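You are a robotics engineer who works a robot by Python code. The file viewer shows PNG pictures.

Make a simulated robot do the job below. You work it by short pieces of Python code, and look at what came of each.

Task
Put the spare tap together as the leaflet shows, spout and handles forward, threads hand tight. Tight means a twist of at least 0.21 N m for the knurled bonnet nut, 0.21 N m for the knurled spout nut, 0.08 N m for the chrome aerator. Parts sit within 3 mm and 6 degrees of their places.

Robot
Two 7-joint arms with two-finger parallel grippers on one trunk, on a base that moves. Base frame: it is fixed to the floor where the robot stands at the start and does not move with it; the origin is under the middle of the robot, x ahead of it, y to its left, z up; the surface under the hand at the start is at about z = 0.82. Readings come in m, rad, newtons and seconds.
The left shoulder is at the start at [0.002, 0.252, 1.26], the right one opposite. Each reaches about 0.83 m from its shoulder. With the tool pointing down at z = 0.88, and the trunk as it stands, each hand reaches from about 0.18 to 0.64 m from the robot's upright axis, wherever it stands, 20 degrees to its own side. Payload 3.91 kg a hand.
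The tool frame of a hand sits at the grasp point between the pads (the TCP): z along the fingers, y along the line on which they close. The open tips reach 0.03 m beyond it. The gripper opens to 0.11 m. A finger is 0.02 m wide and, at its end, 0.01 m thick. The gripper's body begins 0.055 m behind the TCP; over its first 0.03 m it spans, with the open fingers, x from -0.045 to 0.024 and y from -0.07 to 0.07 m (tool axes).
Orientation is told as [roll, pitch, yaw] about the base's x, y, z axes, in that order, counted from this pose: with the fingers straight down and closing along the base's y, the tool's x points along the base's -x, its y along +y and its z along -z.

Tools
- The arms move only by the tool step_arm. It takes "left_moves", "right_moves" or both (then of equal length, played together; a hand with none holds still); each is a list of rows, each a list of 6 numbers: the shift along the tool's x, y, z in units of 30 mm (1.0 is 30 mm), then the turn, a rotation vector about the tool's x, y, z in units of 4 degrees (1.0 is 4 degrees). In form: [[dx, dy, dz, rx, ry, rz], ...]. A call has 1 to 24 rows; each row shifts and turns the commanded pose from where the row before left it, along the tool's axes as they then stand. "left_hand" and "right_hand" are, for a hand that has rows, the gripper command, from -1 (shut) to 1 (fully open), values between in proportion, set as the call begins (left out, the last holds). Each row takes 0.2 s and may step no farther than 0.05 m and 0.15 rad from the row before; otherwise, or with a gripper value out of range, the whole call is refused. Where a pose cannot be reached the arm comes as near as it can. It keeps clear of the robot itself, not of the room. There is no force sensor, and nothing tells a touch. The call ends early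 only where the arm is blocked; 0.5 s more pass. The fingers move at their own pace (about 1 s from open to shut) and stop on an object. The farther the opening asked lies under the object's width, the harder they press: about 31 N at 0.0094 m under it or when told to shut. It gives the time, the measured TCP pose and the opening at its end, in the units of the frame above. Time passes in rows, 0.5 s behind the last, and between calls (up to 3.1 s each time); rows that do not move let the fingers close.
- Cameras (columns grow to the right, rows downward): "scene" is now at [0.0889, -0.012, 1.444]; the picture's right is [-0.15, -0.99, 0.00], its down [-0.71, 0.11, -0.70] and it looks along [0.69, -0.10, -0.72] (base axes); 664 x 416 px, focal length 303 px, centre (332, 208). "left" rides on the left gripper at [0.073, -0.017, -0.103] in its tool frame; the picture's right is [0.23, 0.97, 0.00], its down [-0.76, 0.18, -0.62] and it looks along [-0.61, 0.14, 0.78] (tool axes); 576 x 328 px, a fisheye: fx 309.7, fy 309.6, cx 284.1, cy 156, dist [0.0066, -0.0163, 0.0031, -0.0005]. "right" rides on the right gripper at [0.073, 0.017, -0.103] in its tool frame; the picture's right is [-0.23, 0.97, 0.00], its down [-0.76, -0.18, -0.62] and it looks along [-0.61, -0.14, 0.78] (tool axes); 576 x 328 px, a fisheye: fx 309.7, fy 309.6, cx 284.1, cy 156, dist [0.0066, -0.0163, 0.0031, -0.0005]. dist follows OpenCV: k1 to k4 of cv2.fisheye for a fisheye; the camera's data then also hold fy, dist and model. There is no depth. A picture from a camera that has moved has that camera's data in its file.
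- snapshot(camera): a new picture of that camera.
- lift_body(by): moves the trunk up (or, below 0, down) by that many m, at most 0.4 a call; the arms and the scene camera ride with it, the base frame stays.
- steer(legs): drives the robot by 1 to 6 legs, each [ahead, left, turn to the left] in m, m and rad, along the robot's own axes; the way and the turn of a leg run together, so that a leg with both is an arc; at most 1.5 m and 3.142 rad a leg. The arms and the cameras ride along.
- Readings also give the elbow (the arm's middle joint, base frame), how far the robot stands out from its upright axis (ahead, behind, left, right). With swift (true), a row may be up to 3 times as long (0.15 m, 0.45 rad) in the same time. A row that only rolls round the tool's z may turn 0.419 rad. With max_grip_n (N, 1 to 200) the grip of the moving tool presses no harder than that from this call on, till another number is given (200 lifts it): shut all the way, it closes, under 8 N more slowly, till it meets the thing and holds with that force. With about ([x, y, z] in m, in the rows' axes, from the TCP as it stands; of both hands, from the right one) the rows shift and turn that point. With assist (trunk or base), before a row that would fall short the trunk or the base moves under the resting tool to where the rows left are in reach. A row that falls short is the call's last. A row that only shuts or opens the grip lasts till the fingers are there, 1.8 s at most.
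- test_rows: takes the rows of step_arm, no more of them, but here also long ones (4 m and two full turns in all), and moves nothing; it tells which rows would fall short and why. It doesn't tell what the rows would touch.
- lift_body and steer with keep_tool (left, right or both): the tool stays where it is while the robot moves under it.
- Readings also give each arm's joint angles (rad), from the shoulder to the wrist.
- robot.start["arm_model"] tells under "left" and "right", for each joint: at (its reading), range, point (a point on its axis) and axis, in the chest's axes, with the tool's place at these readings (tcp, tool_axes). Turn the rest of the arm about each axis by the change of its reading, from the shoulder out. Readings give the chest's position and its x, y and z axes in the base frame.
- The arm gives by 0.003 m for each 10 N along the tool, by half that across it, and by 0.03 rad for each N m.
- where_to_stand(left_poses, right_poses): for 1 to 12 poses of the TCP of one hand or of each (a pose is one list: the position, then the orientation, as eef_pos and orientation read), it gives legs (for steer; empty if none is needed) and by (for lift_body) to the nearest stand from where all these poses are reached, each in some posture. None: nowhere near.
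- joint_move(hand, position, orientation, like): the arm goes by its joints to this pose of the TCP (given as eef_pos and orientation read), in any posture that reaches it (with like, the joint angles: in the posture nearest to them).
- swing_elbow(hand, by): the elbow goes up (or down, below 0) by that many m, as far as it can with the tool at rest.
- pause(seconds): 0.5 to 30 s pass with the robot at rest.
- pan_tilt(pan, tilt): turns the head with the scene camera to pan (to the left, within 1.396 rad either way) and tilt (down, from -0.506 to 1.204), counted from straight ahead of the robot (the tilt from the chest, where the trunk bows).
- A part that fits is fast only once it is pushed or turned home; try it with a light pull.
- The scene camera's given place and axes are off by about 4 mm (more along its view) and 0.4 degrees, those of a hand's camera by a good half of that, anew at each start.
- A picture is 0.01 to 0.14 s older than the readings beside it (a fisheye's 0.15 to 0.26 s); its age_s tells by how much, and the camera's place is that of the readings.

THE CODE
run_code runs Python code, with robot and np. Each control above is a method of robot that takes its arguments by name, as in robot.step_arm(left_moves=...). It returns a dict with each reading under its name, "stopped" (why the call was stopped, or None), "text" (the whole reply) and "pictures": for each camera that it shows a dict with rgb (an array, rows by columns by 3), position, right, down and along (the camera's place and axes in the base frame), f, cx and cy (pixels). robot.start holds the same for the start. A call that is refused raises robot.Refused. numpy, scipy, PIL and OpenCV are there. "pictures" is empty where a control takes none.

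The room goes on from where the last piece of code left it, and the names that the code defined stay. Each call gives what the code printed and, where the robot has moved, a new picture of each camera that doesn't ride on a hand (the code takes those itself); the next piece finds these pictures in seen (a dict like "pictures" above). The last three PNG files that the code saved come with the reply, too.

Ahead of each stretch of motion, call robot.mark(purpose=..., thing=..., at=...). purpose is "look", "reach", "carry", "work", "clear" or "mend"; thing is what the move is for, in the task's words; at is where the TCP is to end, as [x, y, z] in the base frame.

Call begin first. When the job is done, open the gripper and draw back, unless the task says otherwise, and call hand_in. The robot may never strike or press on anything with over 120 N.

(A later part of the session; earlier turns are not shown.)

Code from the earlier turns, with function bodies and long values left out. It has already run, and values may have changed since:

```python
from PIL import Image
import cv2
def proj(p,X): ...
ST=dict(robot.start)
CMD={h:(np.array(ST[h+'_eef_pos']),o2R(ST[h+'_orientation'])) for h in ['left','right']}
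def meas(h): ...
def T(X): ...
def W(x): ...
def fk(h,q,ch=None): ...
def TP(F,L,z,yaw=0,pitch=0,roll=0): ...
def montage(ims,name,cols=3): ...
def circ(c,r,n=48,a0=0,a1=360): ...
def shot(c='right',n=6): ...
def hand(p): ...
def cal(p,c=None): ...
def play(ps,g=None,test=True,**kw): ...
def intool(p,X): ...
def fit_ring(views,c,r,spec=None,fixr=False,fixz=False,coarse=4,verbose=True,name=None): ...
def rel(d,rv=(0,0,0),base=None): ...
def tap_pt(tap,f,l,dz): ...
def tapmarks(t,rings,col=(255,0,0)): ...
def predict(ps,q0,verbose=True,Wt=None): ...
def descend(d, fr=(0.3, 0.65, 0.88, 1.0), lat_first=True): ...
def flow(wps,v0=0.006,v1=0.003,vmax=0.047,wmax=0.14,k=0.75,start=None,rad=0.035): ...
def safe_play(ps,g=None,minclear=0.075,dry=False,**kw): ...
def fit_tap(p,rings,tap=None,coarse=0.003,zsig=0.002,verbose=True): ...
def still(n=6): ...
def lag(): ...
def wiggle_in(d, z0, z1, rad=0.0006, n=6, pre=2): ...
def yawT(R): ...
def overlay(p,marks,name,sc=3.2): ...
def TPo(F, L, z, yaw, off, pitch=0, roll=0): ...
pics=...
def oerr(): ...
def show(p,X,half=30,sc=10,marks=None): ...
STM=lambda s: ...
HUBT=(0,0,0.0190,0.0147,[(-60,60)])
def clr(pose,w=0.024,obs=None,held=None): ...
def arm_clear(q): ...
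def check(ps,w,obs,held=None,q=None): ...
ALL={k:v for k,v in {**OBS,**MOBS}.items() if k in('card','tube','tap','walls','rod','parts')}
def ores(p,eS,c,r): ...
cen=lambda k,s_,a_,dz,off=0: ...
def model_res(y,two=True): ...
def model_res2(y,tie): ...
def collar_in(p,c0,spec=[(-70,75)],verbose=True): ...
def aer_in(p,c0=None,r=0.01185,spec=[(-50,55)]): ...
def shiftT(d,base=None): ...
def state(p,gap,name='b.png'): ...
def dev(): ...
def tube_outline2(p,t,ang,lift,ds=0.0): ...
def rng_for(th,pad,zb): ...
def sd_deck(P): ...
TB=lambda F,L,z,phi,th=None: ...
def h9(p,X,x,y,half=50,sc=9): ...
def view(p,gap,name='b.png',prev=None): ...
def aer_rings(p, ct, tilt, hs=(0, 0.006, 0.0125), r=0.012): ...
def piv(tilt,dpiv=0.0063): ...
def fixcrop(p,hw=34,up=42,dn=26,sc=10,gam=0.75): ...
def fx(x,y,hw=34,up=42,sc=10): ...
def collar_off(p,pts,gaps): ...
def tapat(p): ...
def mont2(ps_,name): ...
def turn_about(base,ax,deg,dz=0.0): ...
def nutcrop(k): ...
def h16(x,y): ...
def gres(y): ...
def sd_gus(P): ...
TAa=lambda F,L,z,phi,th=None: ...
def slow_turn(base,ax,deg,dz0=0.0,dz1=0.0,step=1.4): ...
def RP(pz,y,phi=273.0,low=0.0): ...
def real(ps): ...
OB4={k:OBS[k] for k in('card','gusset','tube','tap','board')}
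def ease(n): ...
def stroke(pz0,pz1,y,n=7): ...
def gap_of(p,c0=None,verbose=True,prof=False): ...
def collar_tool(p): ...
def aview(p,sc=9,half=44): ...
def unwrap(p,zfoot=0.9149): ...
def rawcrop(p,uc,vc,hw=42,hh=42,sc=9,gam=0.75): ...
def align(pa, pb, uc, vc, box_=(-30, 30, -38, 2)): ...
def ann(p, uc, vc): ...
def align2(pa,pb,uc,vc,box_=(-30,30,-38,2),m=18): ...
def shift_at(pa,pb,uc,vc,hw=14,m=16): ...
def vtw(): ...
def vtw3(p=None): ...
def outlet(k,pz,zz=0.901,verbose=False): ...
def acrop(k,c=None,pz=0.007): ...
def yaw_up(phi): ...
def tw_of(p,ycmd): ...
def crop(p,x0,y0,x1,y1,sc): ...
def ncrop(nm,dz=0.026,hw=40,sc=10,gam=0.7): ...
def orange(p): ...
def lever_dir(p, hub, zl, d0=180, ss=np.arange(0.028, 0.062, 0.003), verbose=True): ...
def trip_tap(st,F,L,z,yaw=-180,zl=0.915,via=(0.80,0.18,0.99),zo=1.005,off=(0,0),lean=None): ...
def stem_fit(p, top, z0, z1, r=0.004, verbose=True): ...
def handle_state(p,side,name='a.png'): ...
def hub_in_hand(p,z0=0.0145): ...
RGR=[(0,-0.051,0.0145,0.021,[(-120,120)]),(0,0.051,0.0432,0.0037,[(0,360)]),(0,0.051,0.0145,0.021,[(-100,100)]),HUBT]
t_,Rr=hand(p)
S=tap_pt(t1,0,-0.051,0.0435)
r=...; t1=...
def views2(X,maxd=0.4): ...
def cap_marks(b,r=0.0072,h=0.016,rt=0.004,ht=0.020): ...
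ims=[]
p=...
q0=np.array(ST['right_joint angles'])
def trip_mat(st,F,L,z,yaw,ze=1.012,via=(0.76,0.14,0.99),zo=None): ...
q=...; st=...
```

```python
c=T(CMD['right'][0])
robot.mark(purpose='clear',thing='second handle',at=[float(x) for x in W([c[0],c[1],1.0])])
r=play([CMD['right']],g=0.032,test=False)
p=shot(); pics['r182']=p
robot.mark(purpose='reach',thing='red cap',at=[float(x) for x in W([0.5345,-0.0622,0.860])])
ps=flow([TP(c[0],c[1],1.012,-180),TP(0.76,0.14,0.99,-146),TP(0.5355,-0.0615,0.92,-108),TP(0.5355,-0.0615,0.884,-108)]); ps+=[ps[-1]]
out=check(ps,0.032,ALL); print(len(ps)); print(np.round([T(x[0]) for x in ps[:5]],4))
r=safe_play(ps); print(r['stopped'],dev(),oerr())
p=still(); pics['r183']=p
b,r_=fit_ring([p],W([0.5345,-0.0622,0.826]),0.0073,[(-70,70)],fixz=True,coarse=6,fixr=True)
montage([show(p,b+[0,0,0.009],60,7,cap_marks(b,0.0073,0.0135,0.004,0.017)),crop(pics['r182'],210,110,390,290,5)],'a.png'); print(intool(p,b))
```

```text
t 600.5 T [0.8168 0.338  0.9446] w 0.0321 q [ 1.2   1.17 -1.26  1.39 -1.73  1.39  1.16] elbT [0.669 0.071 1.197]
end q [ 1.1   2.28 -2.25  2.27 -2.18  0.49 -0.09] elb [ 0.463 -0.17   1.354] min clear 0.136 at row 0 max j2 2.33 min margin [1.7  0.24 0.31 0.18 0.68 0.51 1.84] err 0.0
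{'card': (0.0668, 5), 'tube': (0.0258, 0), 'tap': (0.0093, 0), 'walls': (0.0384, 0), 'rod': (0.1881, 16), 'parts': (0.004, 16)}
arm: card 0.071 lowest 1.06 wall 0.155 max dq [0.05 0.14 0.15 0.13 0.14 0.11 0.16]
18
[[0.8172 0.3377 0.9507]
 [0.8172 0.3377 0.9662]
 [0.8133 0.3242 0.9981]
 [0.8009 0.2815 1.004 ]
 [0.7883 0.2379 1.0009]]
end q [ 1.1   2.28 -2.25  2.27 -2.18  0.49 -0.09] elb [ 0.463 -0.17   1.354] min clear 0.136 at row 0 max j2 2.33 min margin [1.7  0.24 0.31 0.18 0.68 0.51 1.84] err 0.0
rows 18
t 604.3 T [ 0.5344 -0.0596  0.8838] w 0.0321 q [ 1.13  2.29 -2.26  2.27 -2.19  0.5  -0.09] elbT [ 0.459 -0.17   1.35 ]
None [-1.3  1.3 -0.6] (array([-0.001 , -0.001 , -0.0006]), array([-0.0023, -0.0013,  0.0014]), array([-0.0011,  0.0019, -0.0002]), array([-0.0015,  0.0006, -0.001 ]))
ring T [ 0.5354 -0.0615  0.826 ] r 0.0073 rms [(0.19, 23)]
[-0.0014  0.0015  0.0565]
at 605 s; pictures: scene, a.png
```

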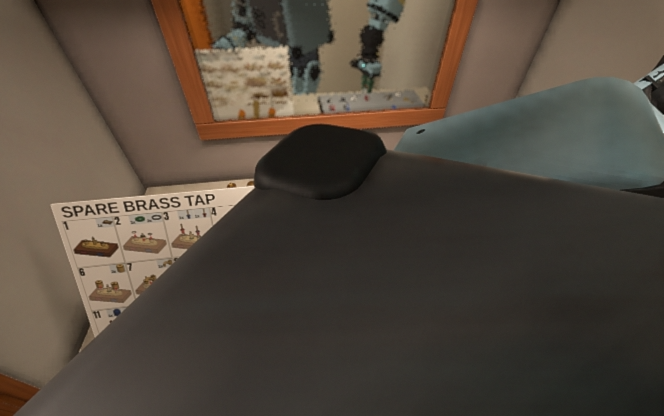

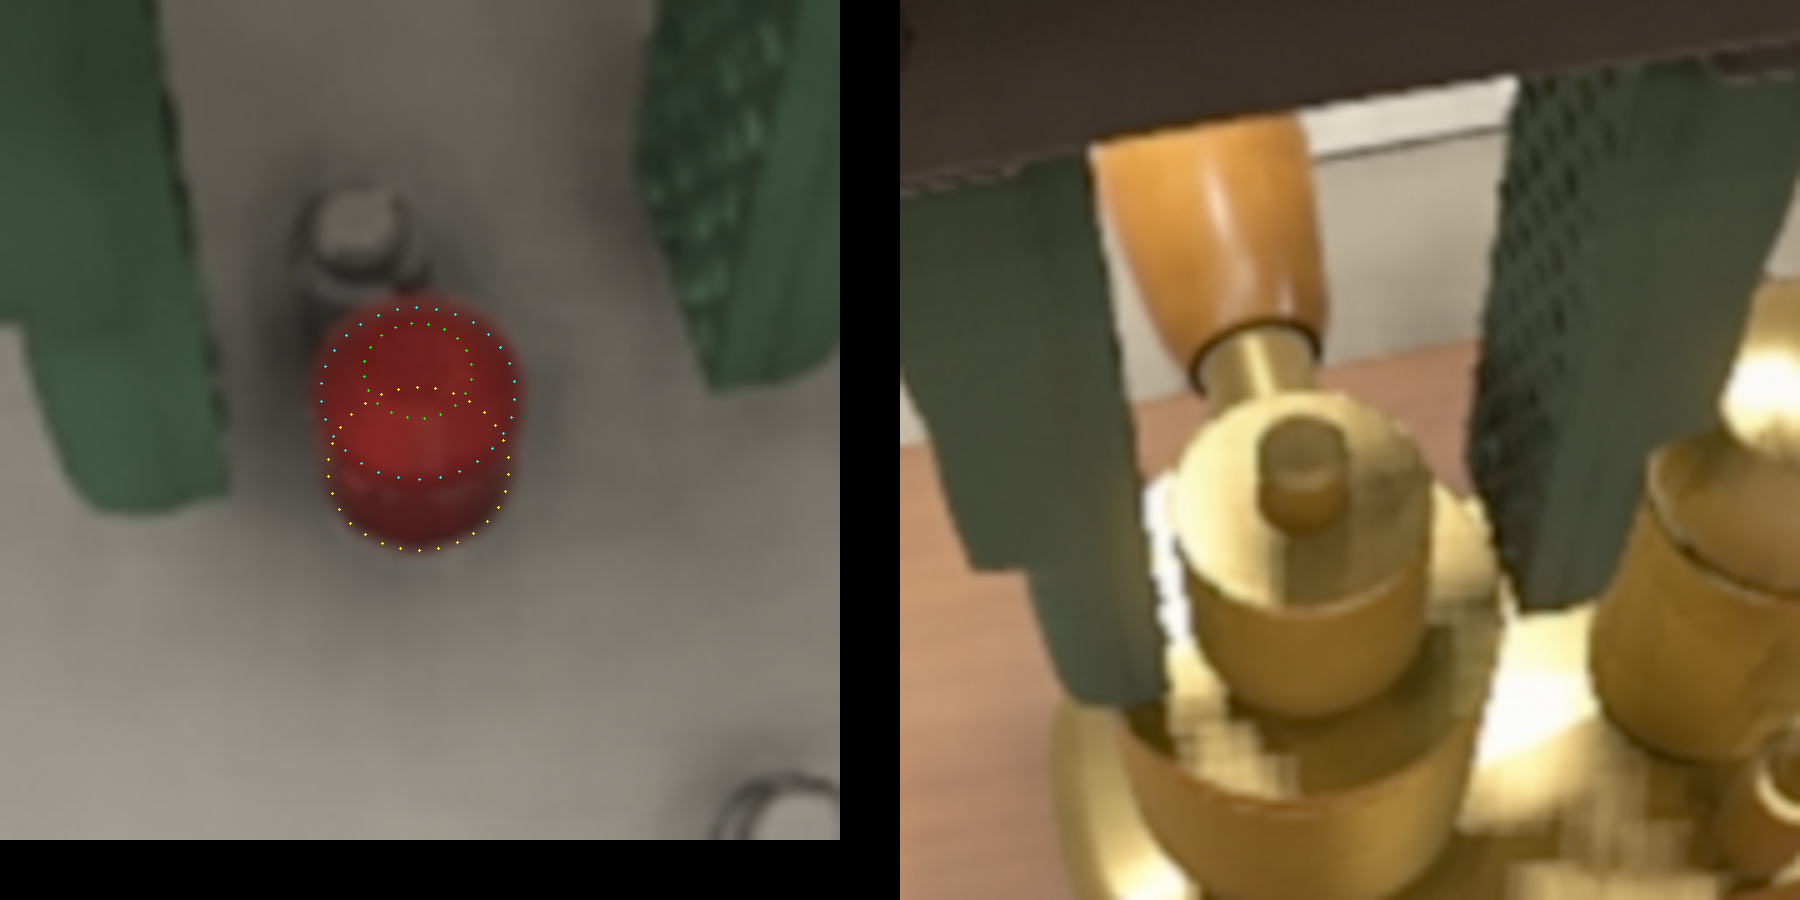

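```python
c_,r_=fit_ring([p],b+[0,0,0.013],0.008,[(70,290)],fixz=True,coarse=2); print(intool(p,c_))
r=play(descend([-0.0016,0.0014,0.0232]),g=0.024); print(r['stopped'],dev(),lag())
p=still(); pics['r184']=p
b,r_=fit_ring([p],b,0.0073,[(-70,70)],fixz=True,coarse=6,fixr=True); print(intool(p,b))
c_,r_=fit_ring([p],b+[0,0,0.013],0.008,[(70,290)],fixz=True,coarse=2); print(intool(p,c_))
montage([show(p,b+[0,0,0.009],50,9,[(circ(b,0.0073,30),(255,255,0)),(circ(c_,r_,30),(0,255,255))])],'a.png')
```

```text
ring T [ 0.5352 -0.0621  0.839 ] r 0.00786 rms [(0.39, 37)]
[-0.002   0.0015  0.0435]
t 605.9 T [ 0.535  -0.0632  0.8616] w 0.024 q [ 1.21  2.24 -2.35  2.22 -2.25  0.5  -0.05] elbT [ 0.466 -0.176  1.33 ]
None [-1.4  0.4 -0.1] -9.668382304628409e-05
ring T [ 0.5351 -0.0632  0.826 ] r 0.0073 rms [(0.2, 23)]
[ 0.0007 -0.0002  0.0339]
ring T [ 0.5348 -0.0642  0.839 ] r 0.00803 rms [(0.29, 31)]
[-0.0003 -0.0001  0.0209]
at 606 s; pictures: scene, a.png
```

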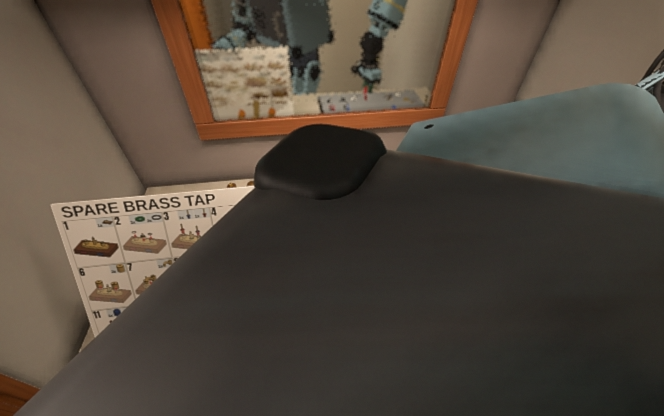

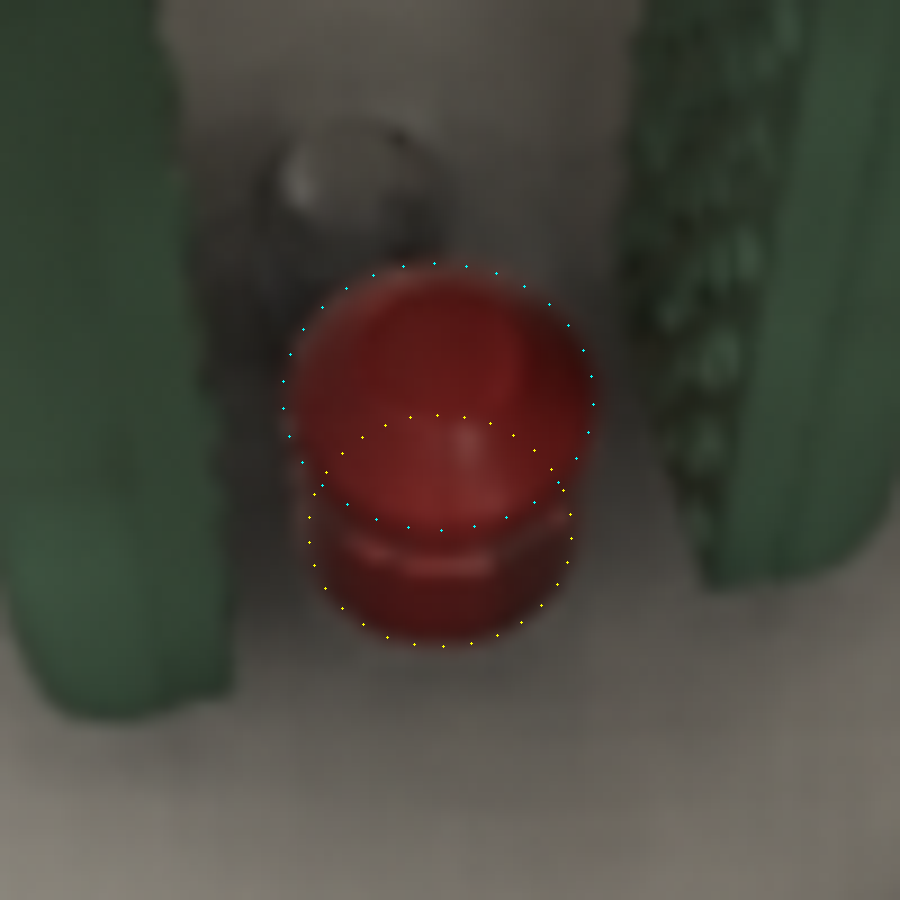

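```python
r=play([CMD['right']]*3,g=0.0,test=False,max_grip_n=26); print(r['stopped'],dev())
p=still(); pics['r185']=p; print(ST['right_width'])
b,r_=fit_ring([p],b,0.0078,[(-65,65)],fixz=True,coarse=3,fixr=True); print(intool(p,b))
c_,r_=fit_ring([p],b+[0,0,0.013],0.008,[(120,240)],fixz=True,coarse=2,fixr=True); print(intool(p,c_))
Image.fromarray(np.hstack([crop(pics[k],255,175,335,265,10) for k in ('r184','r185')])).save('a.png')
```

```text
t 607.3 T [ 0.5349 -0.0632  0.8611] w 0.0157 q [ 1.21  2.24 -2.36  2.21 -2.25  0.5  -0.05] elbT [ 0.466 -0.176  1.33 ]
None [-1.7  0.1 -0.7]
0.0157
ring T [ 0.536  -0.0612  0.826 ] r 0.0078 rms [(0.09, 20)]
[0.0006 0.0002 0.0323]
ring T [ 0.5365 -0.0618  0.839 ] r 0.008 rms [(0.4, 15)]
[0.0002 0.0008 0.0193]
at 608 s; pictures: scene, a.png
```

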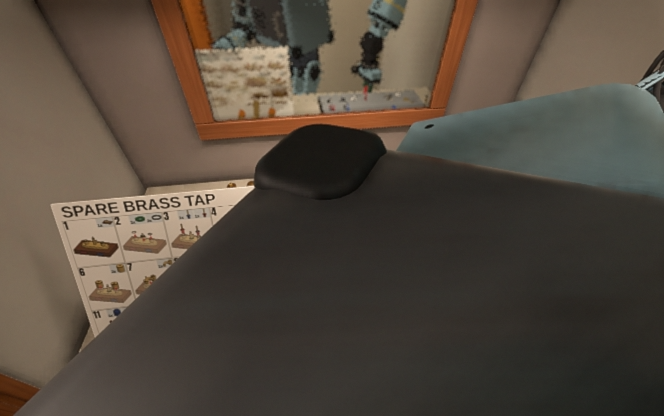

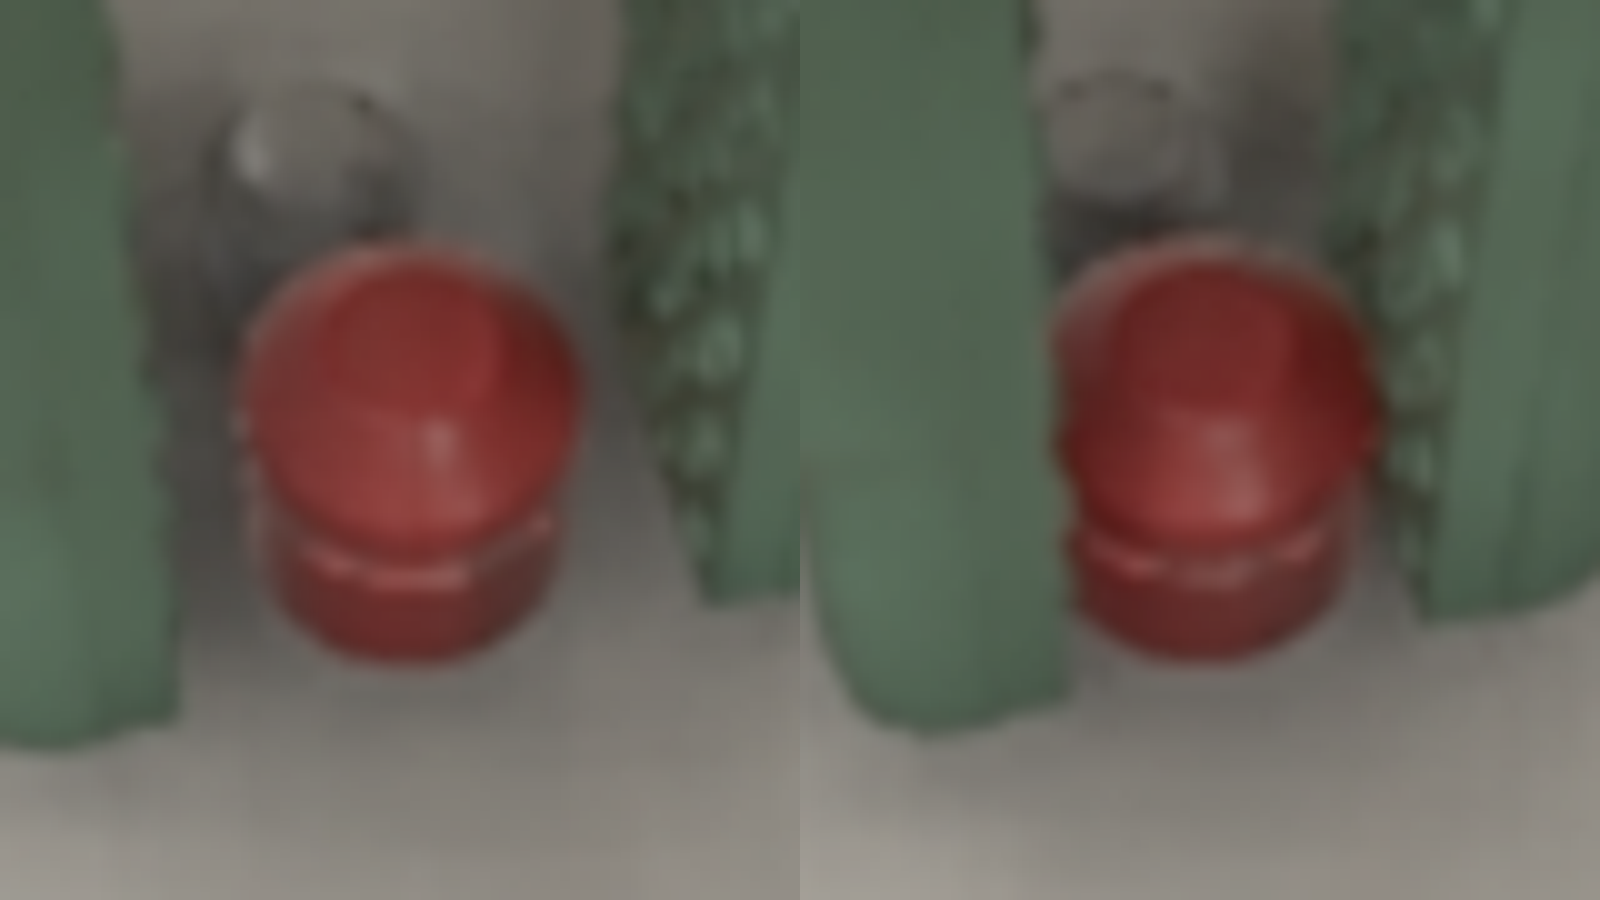

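```python
hc=np.array([-0.0002,0.0,0.0342])
c=T(CMD['right'][0])
ps=flow([TP(c[0],c[1],0.925,-108),TP(0.755,0.13,0.995,-144),TPo(0.8187,0.4384,1.015,-180,hc),TPo(0.8187,0.4384,0.9805,-180,hc)]); ps+=[ps[-1]]
CHELD=np.array([[0.008*np.cos(a),0.008*np.sin(a),0.0342] for a in np.arange(0,6.28,0.5)])
out=check(ps,0.016,ALL,CHELD); print(np.round([T(x[0]) for x in ps[:4]],4))
robot.mark(purpose='carry',thing='red cap',at=[float(x) for x in W([0.8172,0.438,0.964])])
r=safe_play(ps); print(r['stopped'],dev(),oerr())
p=still(); pics['r186']=p
print(align2(pics['r185'],p,575-295,327-215,(-12,12,-12,12),8))
RC=lambda s:[(0,s*0.051,0.0145,0.021,[(-100,100)]),(0,-s*0.051,0.0432,0.0037,[(0,360)]),(0,-s*0.051,0.0145,0.021,[(-100,100)]),(0,-s*0.051,0.0352,0.0117,[(-130,130)]),(0,s*0.051,0.0352,0.0117,[(-100,100)]),HUBT]
t1=fit_tap(p,RC(1),dict(c=W([0.8178,0.3876,0.8948]),yaw=0.0),coarse=0.003,zsig=0.00005)
S=tap_pt(t1,0,0.051,0.0435); print(intool(p,S))
t_,Rr=hand(p); print(T(t_),T(meas('right')[0]),T(fk('right',ST['right_joint angles'])[0]))
overlay(p,tapmarks(t1,RC(1)+[STM(1)])+[(circ(t_+Rr@hc,0.0078,36),(0,255,255))],'a.png')
montage([show(p,S-[0,0,0.008],45,10,[(circ(S-[0,0,0.0083],0.004,24),(255,0,0)),(circ(S-[0,0,0.0083],0.0117,48),(255,0,0)),(circ(t_+Rr@hc,0.0078,36),(0,255,255))])],'b.png')
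```

```text
end q [ 1.31  0.89 -1.18  1.13 -1.83  1.55  1.15] elb [0.668 0.169 1.184] min clear 0.115 at row 18 max j2 2.33 min margin [1.63 0.23 0.25 0.18 0.64 0.41 1.84] err 0.0
{'card': (0.0562, 10), 'tube': (0.0511, 18), 'tap': (0.0082, 18), 'walls': (0.0367, 16), 'rod': (0.1849, 0), 'parts': (-0.0132, 0)}
arm: card 0.065 lowest 1.044 wall 0.151 max dq [0.11 0.14 0.17 0.16 0.15 0.11 0.15]
[[ 0.5363 -0.0635  0.8674]
 [ 0.5364 -0.0634  0.8831]
 [ 0.5465 -0.0544  0.9163]
 [ 0.5771 -0.0274  0.9363]]
end q [ 1.31  0.89 -1.18  1.13 -1.83  1.55  1.15] elb [0.668 0.169 1.184] min clear 0.115 at row 18 max j2 2.33 min margin [1.63 0.23 0.25 0.18 0.64 0.41 1.84] err 0.0
rows 20
t 611.9 T [0.8191 0.4385 0.9819] w 0.0157 q [ 1.31  0.88 -1.17  1.13 -1.83  1.56  1.16] elbT [0.667 0.173 1.186]
None [-0.1  0.5  0.8] (array([-0.002,  0.003,  0.003]), array([-0.0011,  0.0024,  0.0013]), array([0.0002, 0.0001, 0.0014]), array([-0.0004,  0.001 ,  0.0001]))
Traceback (most recent call last):
  File "code359", line 9, in <module>
    print(align2(pics['r185'],p,575-295,327-215,(-12,12,-12,12),8))
          ~~~~~~^^^^^^^^^^^^^^^^^^^^^^^^^^^^^^^^^^^^^^^^^^^^^^^^^^
  File "code304", line 5, in align2
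    return i-m+f(*res[j,i-1:i+2]),j-m+f(*res[j-1:j+2,i])
                                      ~^^^^^^^^^^^^^^^^^
TypeError: align2.<locals>.<lambda>() missing 3 required positional arguments: 'a', 'b', and 'c'
at 612 s; pictures: scene
```

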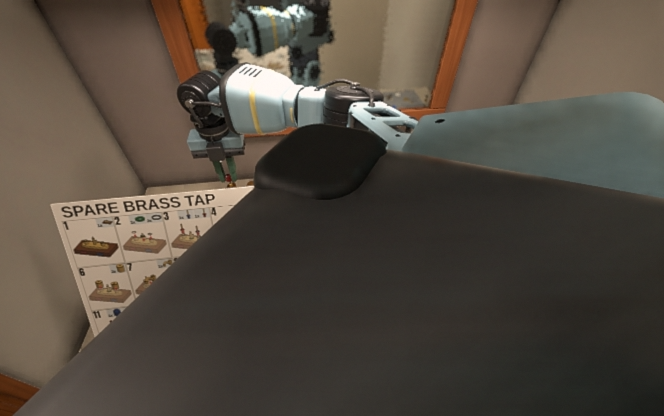

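```python
RC=lambda s:[(0,s*0.051,0.0145,0.021,[(-100,100)]),(0,-s*0.051,0.0432,0.0037,[(0,360)]),(0,-s*0.051,0.0145,0.021,[(-100,100)]),(0,-s*0.051,0.0352,0.0117,[(-130,130)]),(0,s*0.051,0.0352,0.0117,[(-100,100)]),HUBT]
t1=fit_tap(p,RC(1),dict(c=W([0.8178,0.3876,0.8948]),yaw=0.0),coarse=0.003,zsig=0.00005)
S=tap_pt(t1,0,0.051,0.0435); print(intool(p,S))
t_,Rr=hand(p); print(T(t_),T(meas('right')[0]),T(fk('right',ST['right_joint angles'])[0]))
overlay(p,tapmarks(t1,RC(1)+[STM(1)])+[(circ(t_+Rr@hc,0.0078,36),(0,255,255))],'a.png')
montage([show(p,S-[0,0,0.002],40,11,[(circ(S-[0,0,0.0083],0.004,24),(255,0,0)),(circ(S-[0,0,0.0083],0.0117,48),(255,0,0)),(circ(t_+Rr@hc,0.0078,36),(0,255,255))]),crop(pics['r185'],255,185,335,265,11)],'b.png')
```

```text
tap T [0.8182 0.3875 0.8948] yaw 0.19 rms [(0.49, 28), (0.51, 31), (0.53, 18), (0.58, 37), (0.55, 22), (0.56, 15)]
[-0.0018  0.0002  0.0416]
[0.8197 0.4388 0.9799] [0.8193 0.4382 0.9821] [0.8181 0.4395 0.9806]
at 612 s; pictures: a.png, b.png
```

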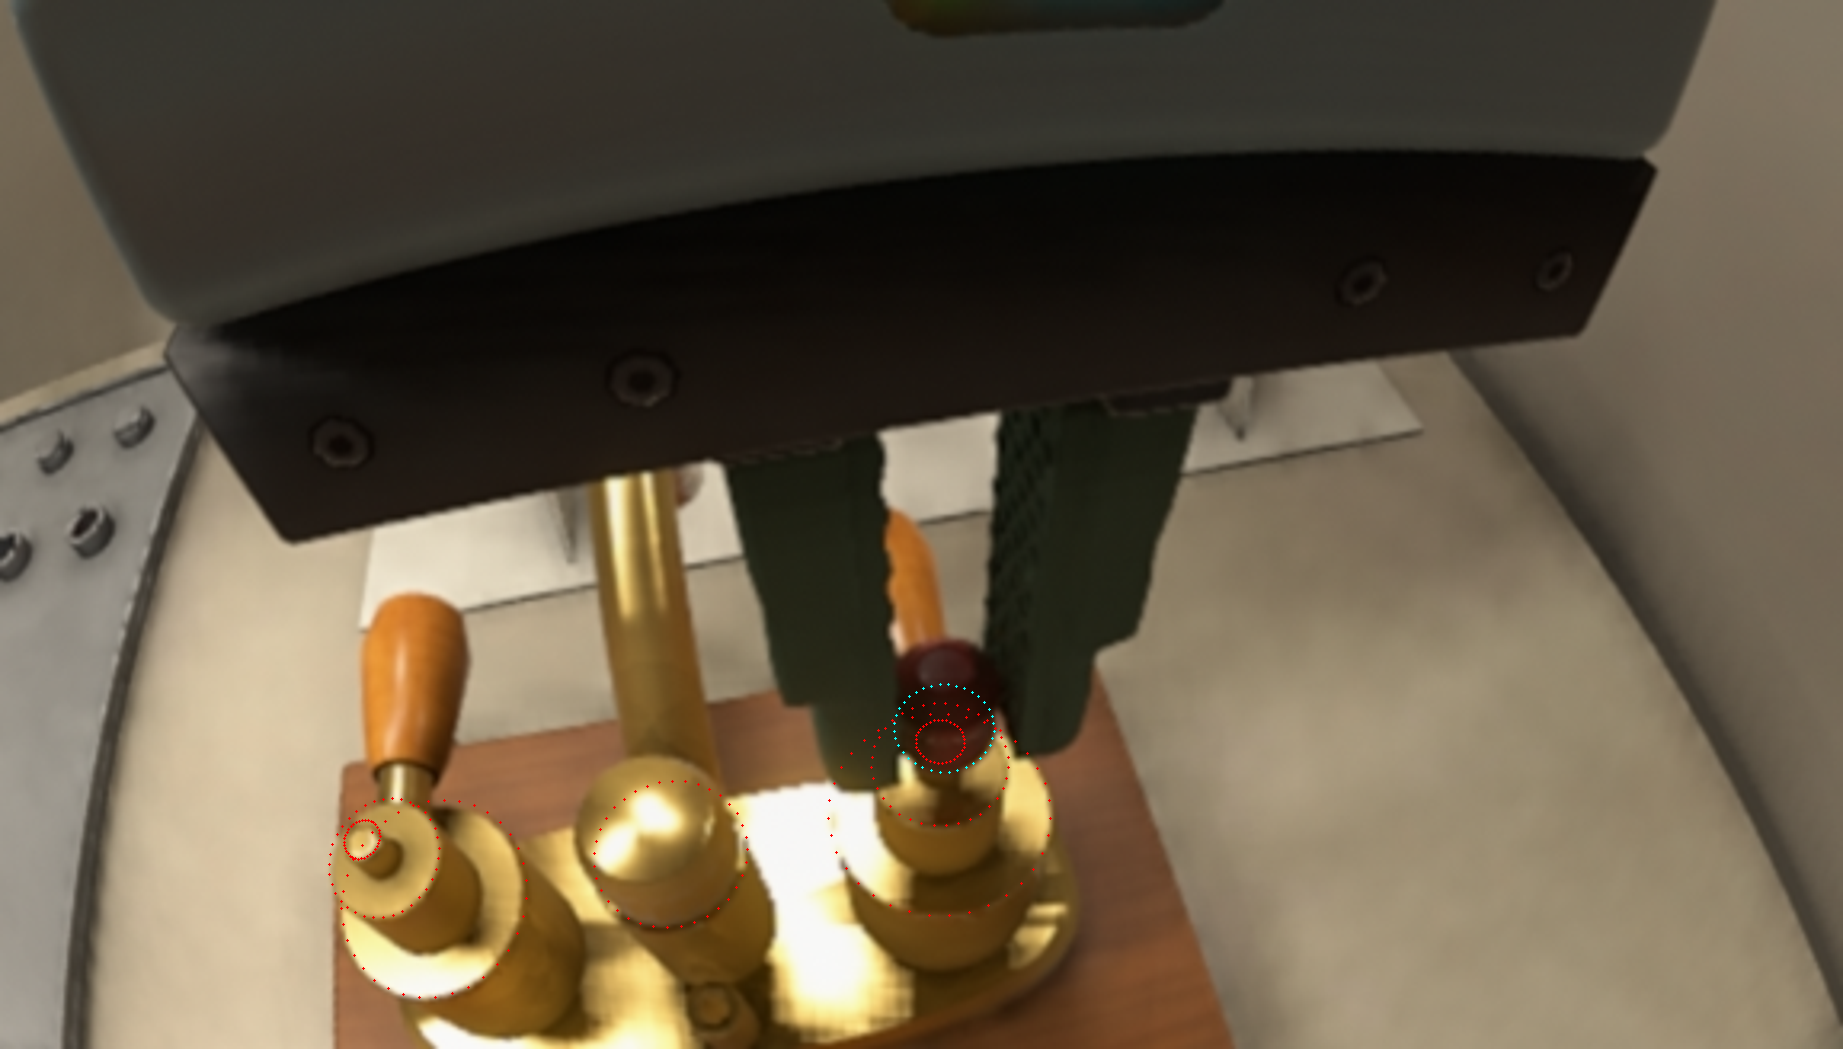

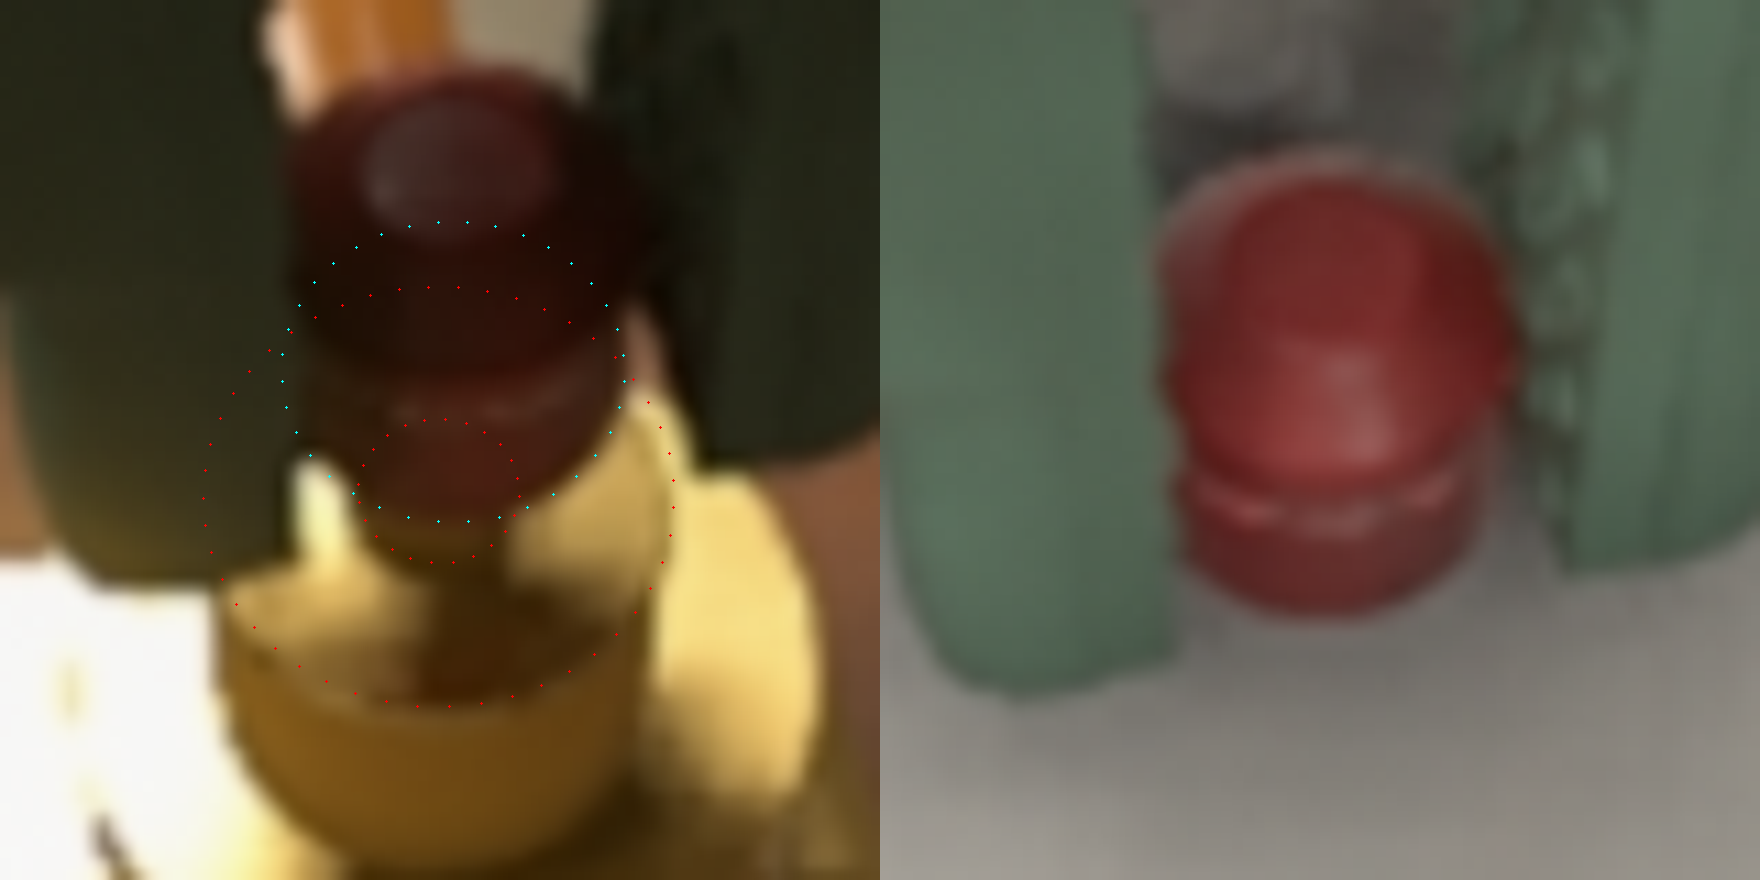

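```python
r=play(wiggle_in([-0.0014,0.0002],0.0060,0.0112,rad=0.0005,n=6,pre=2)); print(r['stopped'],dev(),lag(),oerr())
p=shot(); pics['r187']=p
def cap_state(p,s,ref,name='a.png'):
    t1=fit_tap(p,RC(s),dict(c=W([0.8178,0.3876,0.8948]),yaw=0.0),coarse=0.003,zsig=0.00005)
    S=tap_pt(t1,0,s*0.051,0.0435); print('stem top in tool',intool(p,S),'lag',round(lag(),4))
    Image.fromarray(np.hstack([crop(x,250,180,340,290,9) for x in (ref,p)])).save(name); return t1
t1=cap_state(p,1,pics['r186'])
```

```text
t 614.4 T [0.816  0.4371 0.9686] w 0.0157 q [ 1.28  0.88 -1.18  1.13 -1.83  1.53  1.16] elbT [0.667 0.17  1.178]
None [-1.  -0.8 -1.1] -0.001124647233688325 (array([-0.002,  0.003,  0.003]), array([-0.0021,  0.002 ,  0.0032]), array([-0.0015, -0.0011, -0.0007]), array([-0.0005, -0.0005, -0.0015]))
tap T [0.8171 0.3876 0.8948] yaw 0.12 rms [(0.62, 32), (0.58, 42), (0.75, 23), (0.73, 38), (0.56, 26), (0.91, 13)]
stem top in tool [ 0.0005 -0.0002  0.0303] lag -0.0011
at 614 s; pictures: scene, a.png
```

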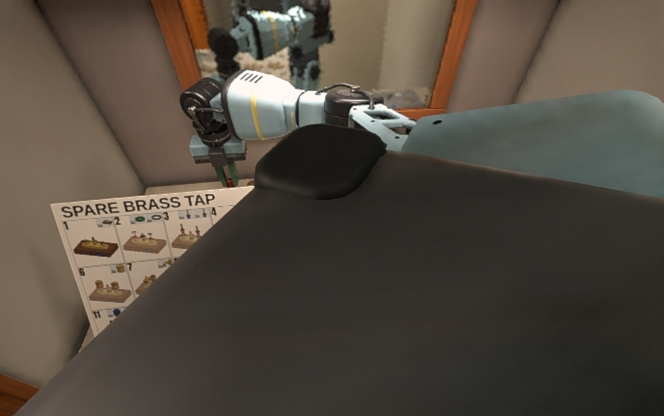

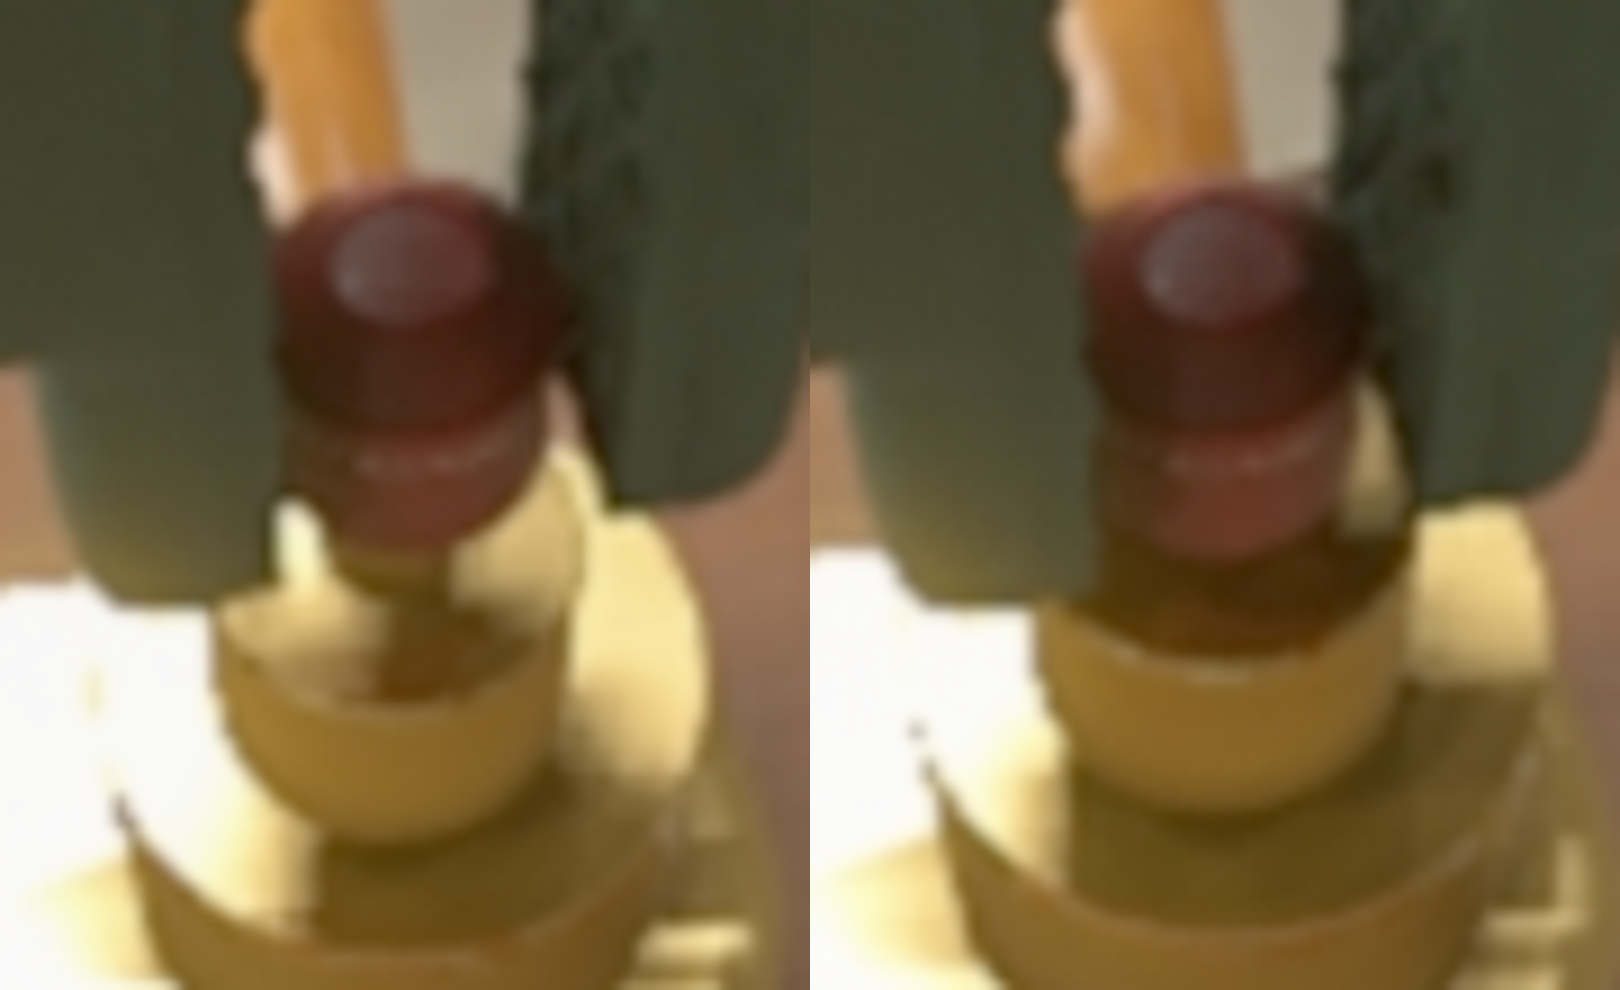

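```python
robot.mark(purpose='work',thing='red cap',at=[float(x) for x in rel([0,0,0.0045])[0]])
r=play([rel([0.0003,0,z]) for z in (0.002,0.0045,0.0065,0.008,0.009)]); print(r['stopped'],dev(),lag(),oerr())
p=still(); pics['r188']=p
t1=cap_state(p,1,pics['r187'])
```

```text
t 615.5 T [0.817  0.4379 0.9633] w 0.0157 q [ 1.28  0.87 -1.18  1.11 -1.83  1.52  1.15] elbT [0.666 0.171 1.18 ]
None [-0.4 -0.5  2.7] 0.0026599391339985345 (array([-0.001,  0.001,  0.003]), array([-0.0003, -0.0005,  0.002 ]), array([-0.0008, -0.0003,  0.003 ]), array([-0.    , -0.0006,  0.0023]))
tap T [0.8185 0.3867 0.8948] yaw -0.61 rms [(0.62, 12), (0.6, 47), (0.72, 28), (0.51, 37), (0.45, 20), (0.61, 19)]
stem top in tool [0.0009 0.0006 0.0247] lag 0.003
at 616 s; pictures: scene, a.png
```

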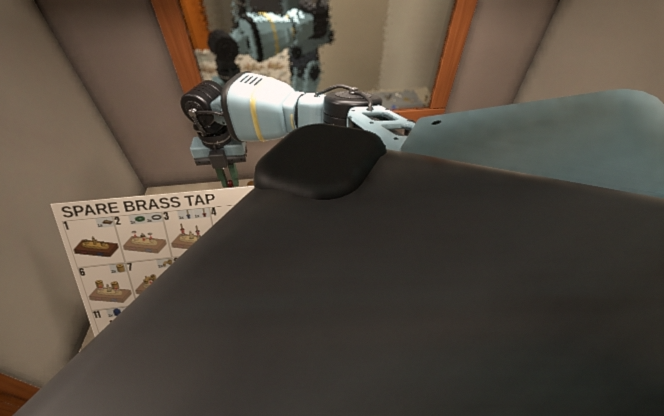

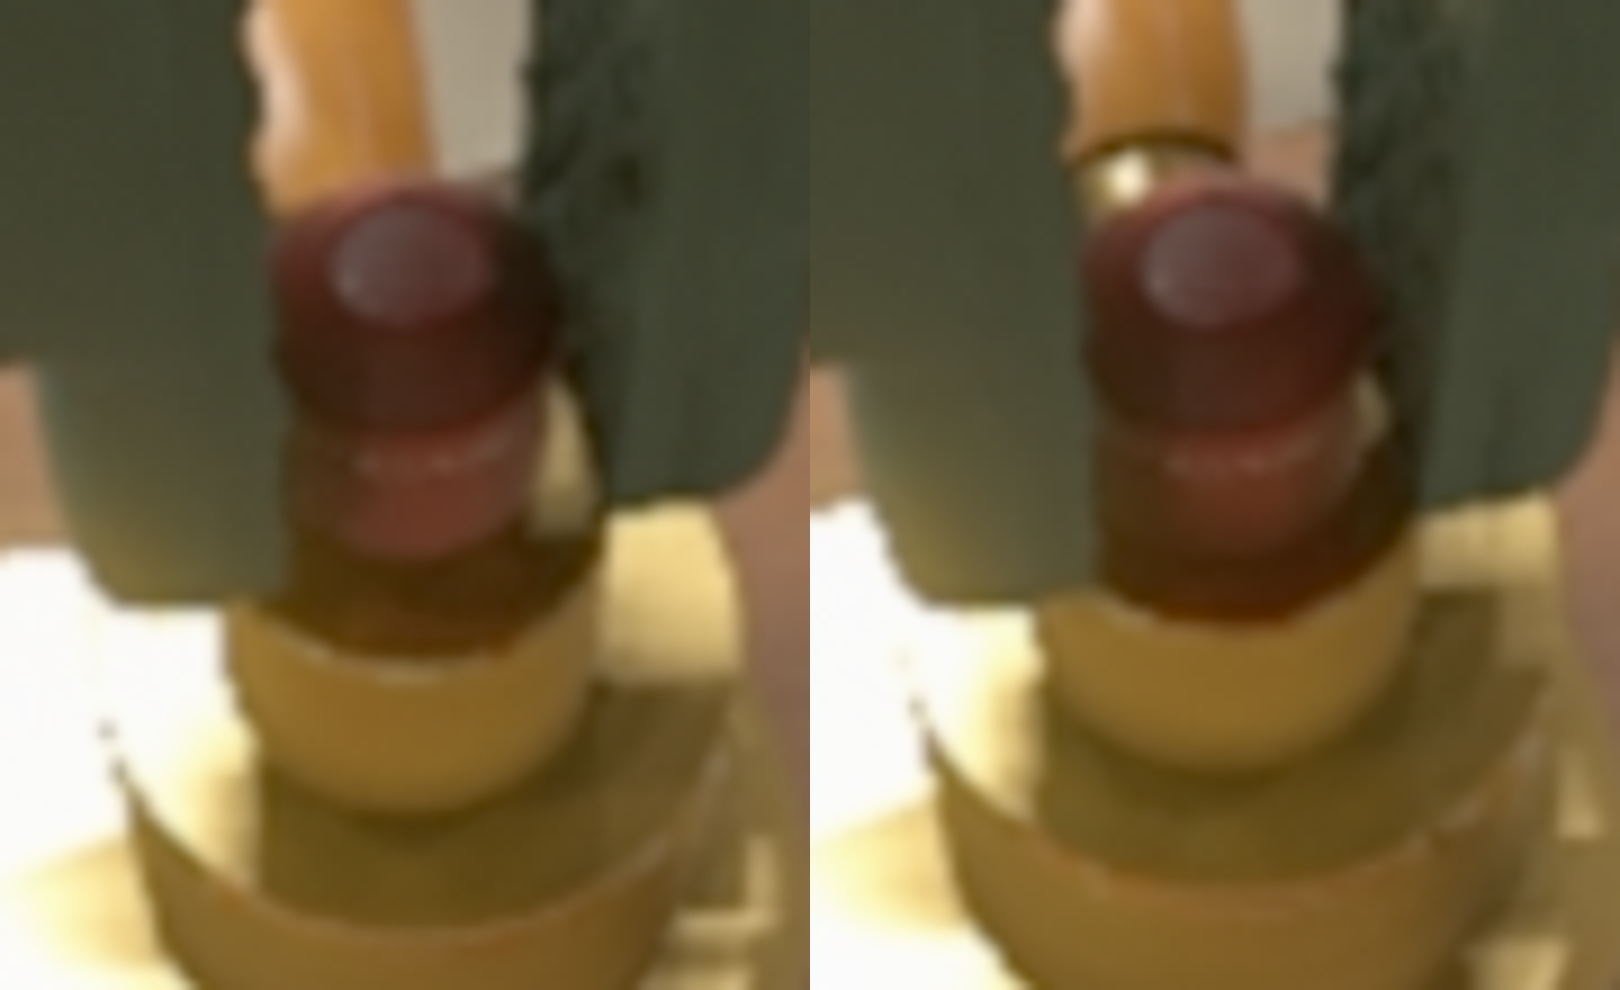

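```python
r=play([rel([0,0,z]) for z in (-0.002,-0.004,-0.005)]); print(r['stopped'],dev(),lag(),oerr())
p=still(); pics['r189']=p
t1=cap_state(p,1,pics['r188'])
for nm,(x_,y_) in dict(nut=(205,250),rstem=(114,262),hubrim=(295,255)).items():
    try: print(nm,np.round(align2(pics['r188'],p,575-x_,327-y_,(-12,12,-10,10),8),2),np.round(align2(pics['r188'],pics['r187'],575-x_,327-y_,(-12,12,-10,10),10),2))
    except Exception as e: print(nm,e)
```

```text
t 616.8 T [0.8175 0.4381 0.9638] w 0.0157 q [ 1.28  0.88 -1.18  1.12 -1.83  1.52  1.16] elbT [0.666 0.168 1.177]
None [-0.4 -0.4 -0.6] -0.0005943078693614323 (array([-0.001,  0.003,  0.003]), array([0.0012, 0.0015, 0.0021]), array([-0.0003, -0.0001, -0.0015]), array([-0.0004, -0.0008,  0.0003]))
tap T [0.8167 0.3857 0.8948] yaw 0.21 rms [(0.54, 22), (0.58, 42), (0.72, 23), (0.62, 36), (0.39, 23), (1.02, 12)]
stem top in tool [-0.0003 -0.0002  0.0255] lag -0.0003
nut [-1.49 -1.28] [-3.61 -7.19]
rstem [-1.52 -0.66] [-5.97 -5.99]
hubrim [-0.04  1.28] [-0.09 -3.92]
at 617 s; pictures: scene, a.png
```

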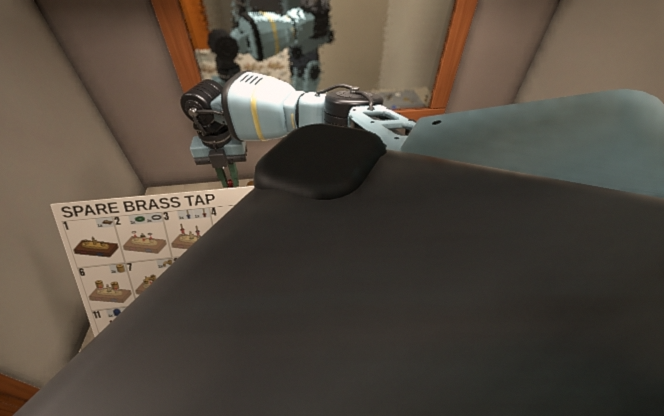

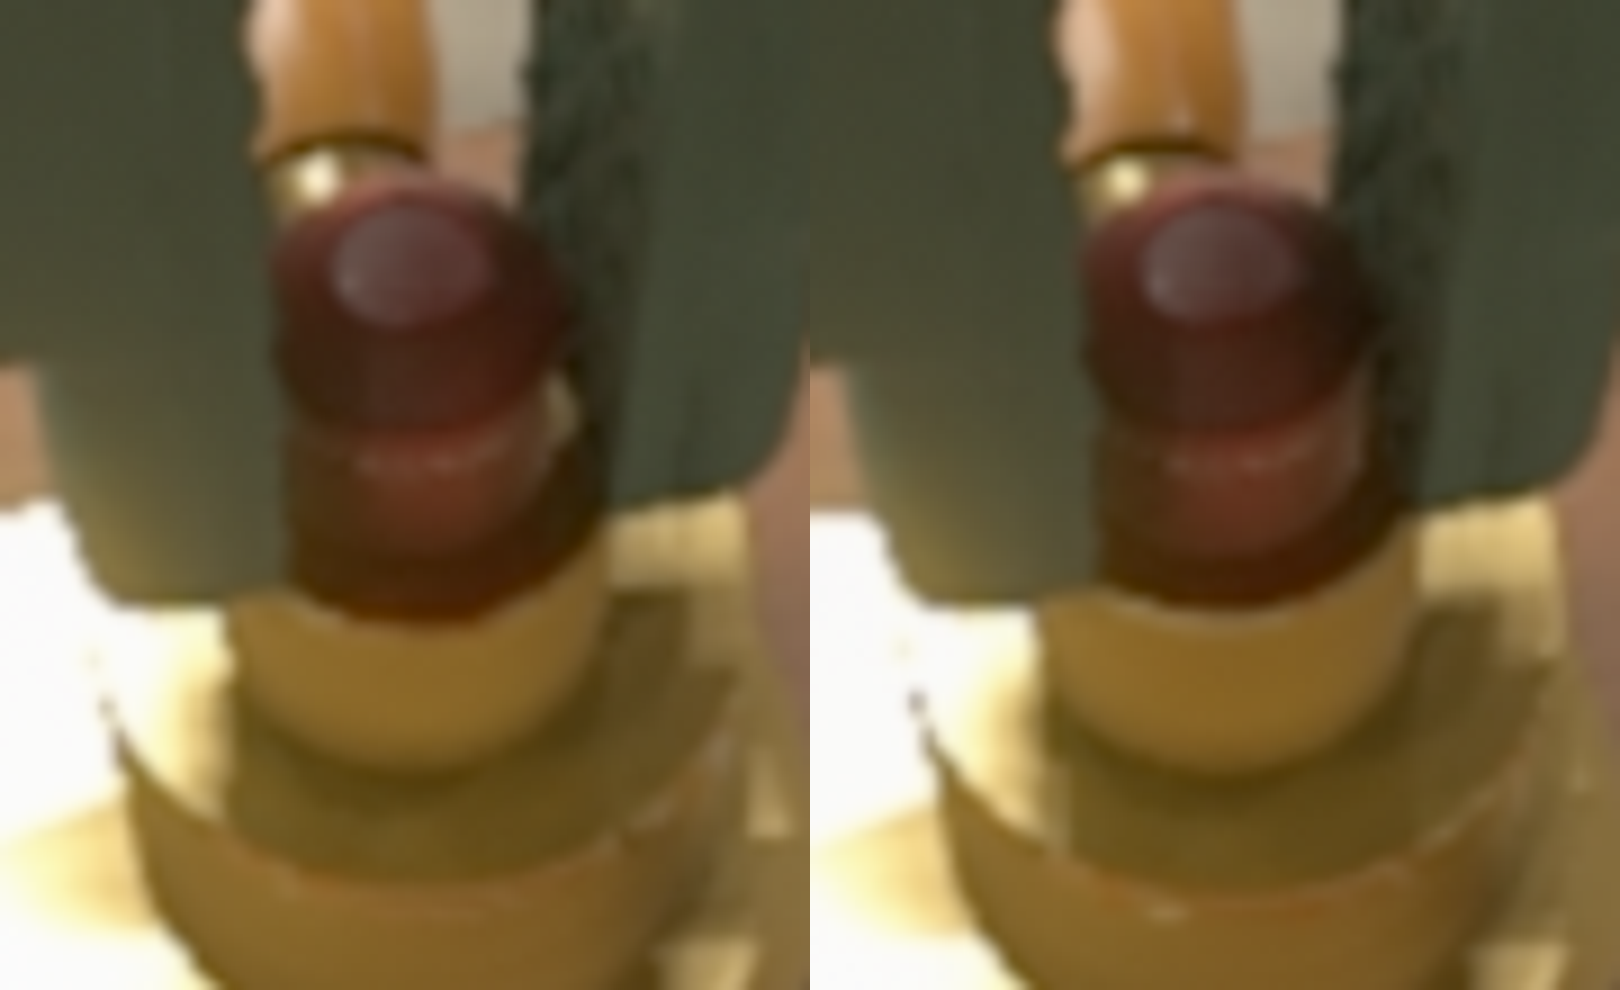

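```python
r=play([rel([0,0,z]) for z in (-0.001,-0.002)]); print(r['stopped'],dev(),lag(),oerr())
p=still(); pics['r190']=p
t1=cap_state(p,1,pics['r189'])
for nm,(x_,y_) in dict(nut=(205,250),rstem=(114,262),hubfoot=(295,266),sleeve=(295,280),lever=(285,192)).items():
    try: print(nm,np.round(align2(pics['r189'],p,575-x_,327-y_,(-12,12,-6,6),8),2),np.round(align2(pics['r188'],pics['r189'],575-x_,327-y_,(-12,12,-6,6),8),2))
    except Exception as e: print(nm,e)
```

```text
t 618.0 T [0.8159 0.4369 0.9674] w 0.0157 q [ 1.28  0.88 -1.18  1.12 -1.83  1.53  1.16] elbT [0.666 0.167 1.179]
None [-1.3 -1.   0.8] 0.0008070288699570938 (array([-0.001,  0.003,  0.003]), array([-0.    ,  0.002 ,  0.0003]), array([-0.0019, -0.0013,  0.0001]), array([-0.0006, -0.0006,  0.0015]))
tap T [0.8166 0.3873 0.8948] yaw 0.14 rms [(0.7, 27), (0.58, 35), (0.56, 18), (0.45, 36), (0.27, 21), (0.89, 13)]
stem top in tool [-0.0007 -0.0001  0.0289] lag 0.0006
nut [-1.23 -1.96] [-1.75 -1.3 ]
rstem [-2.11 -1.99] [-1.42 -1.16]
hubfoot [ 0.24 -1.56] [-0.39 -0.32]
sleeve [ 0.92 -1.04] [ 1.71 -0.17]
lever [-0.05 -2.77] [ 0.16 -0.85]
at 618 s; pictures: scene, a.png
```

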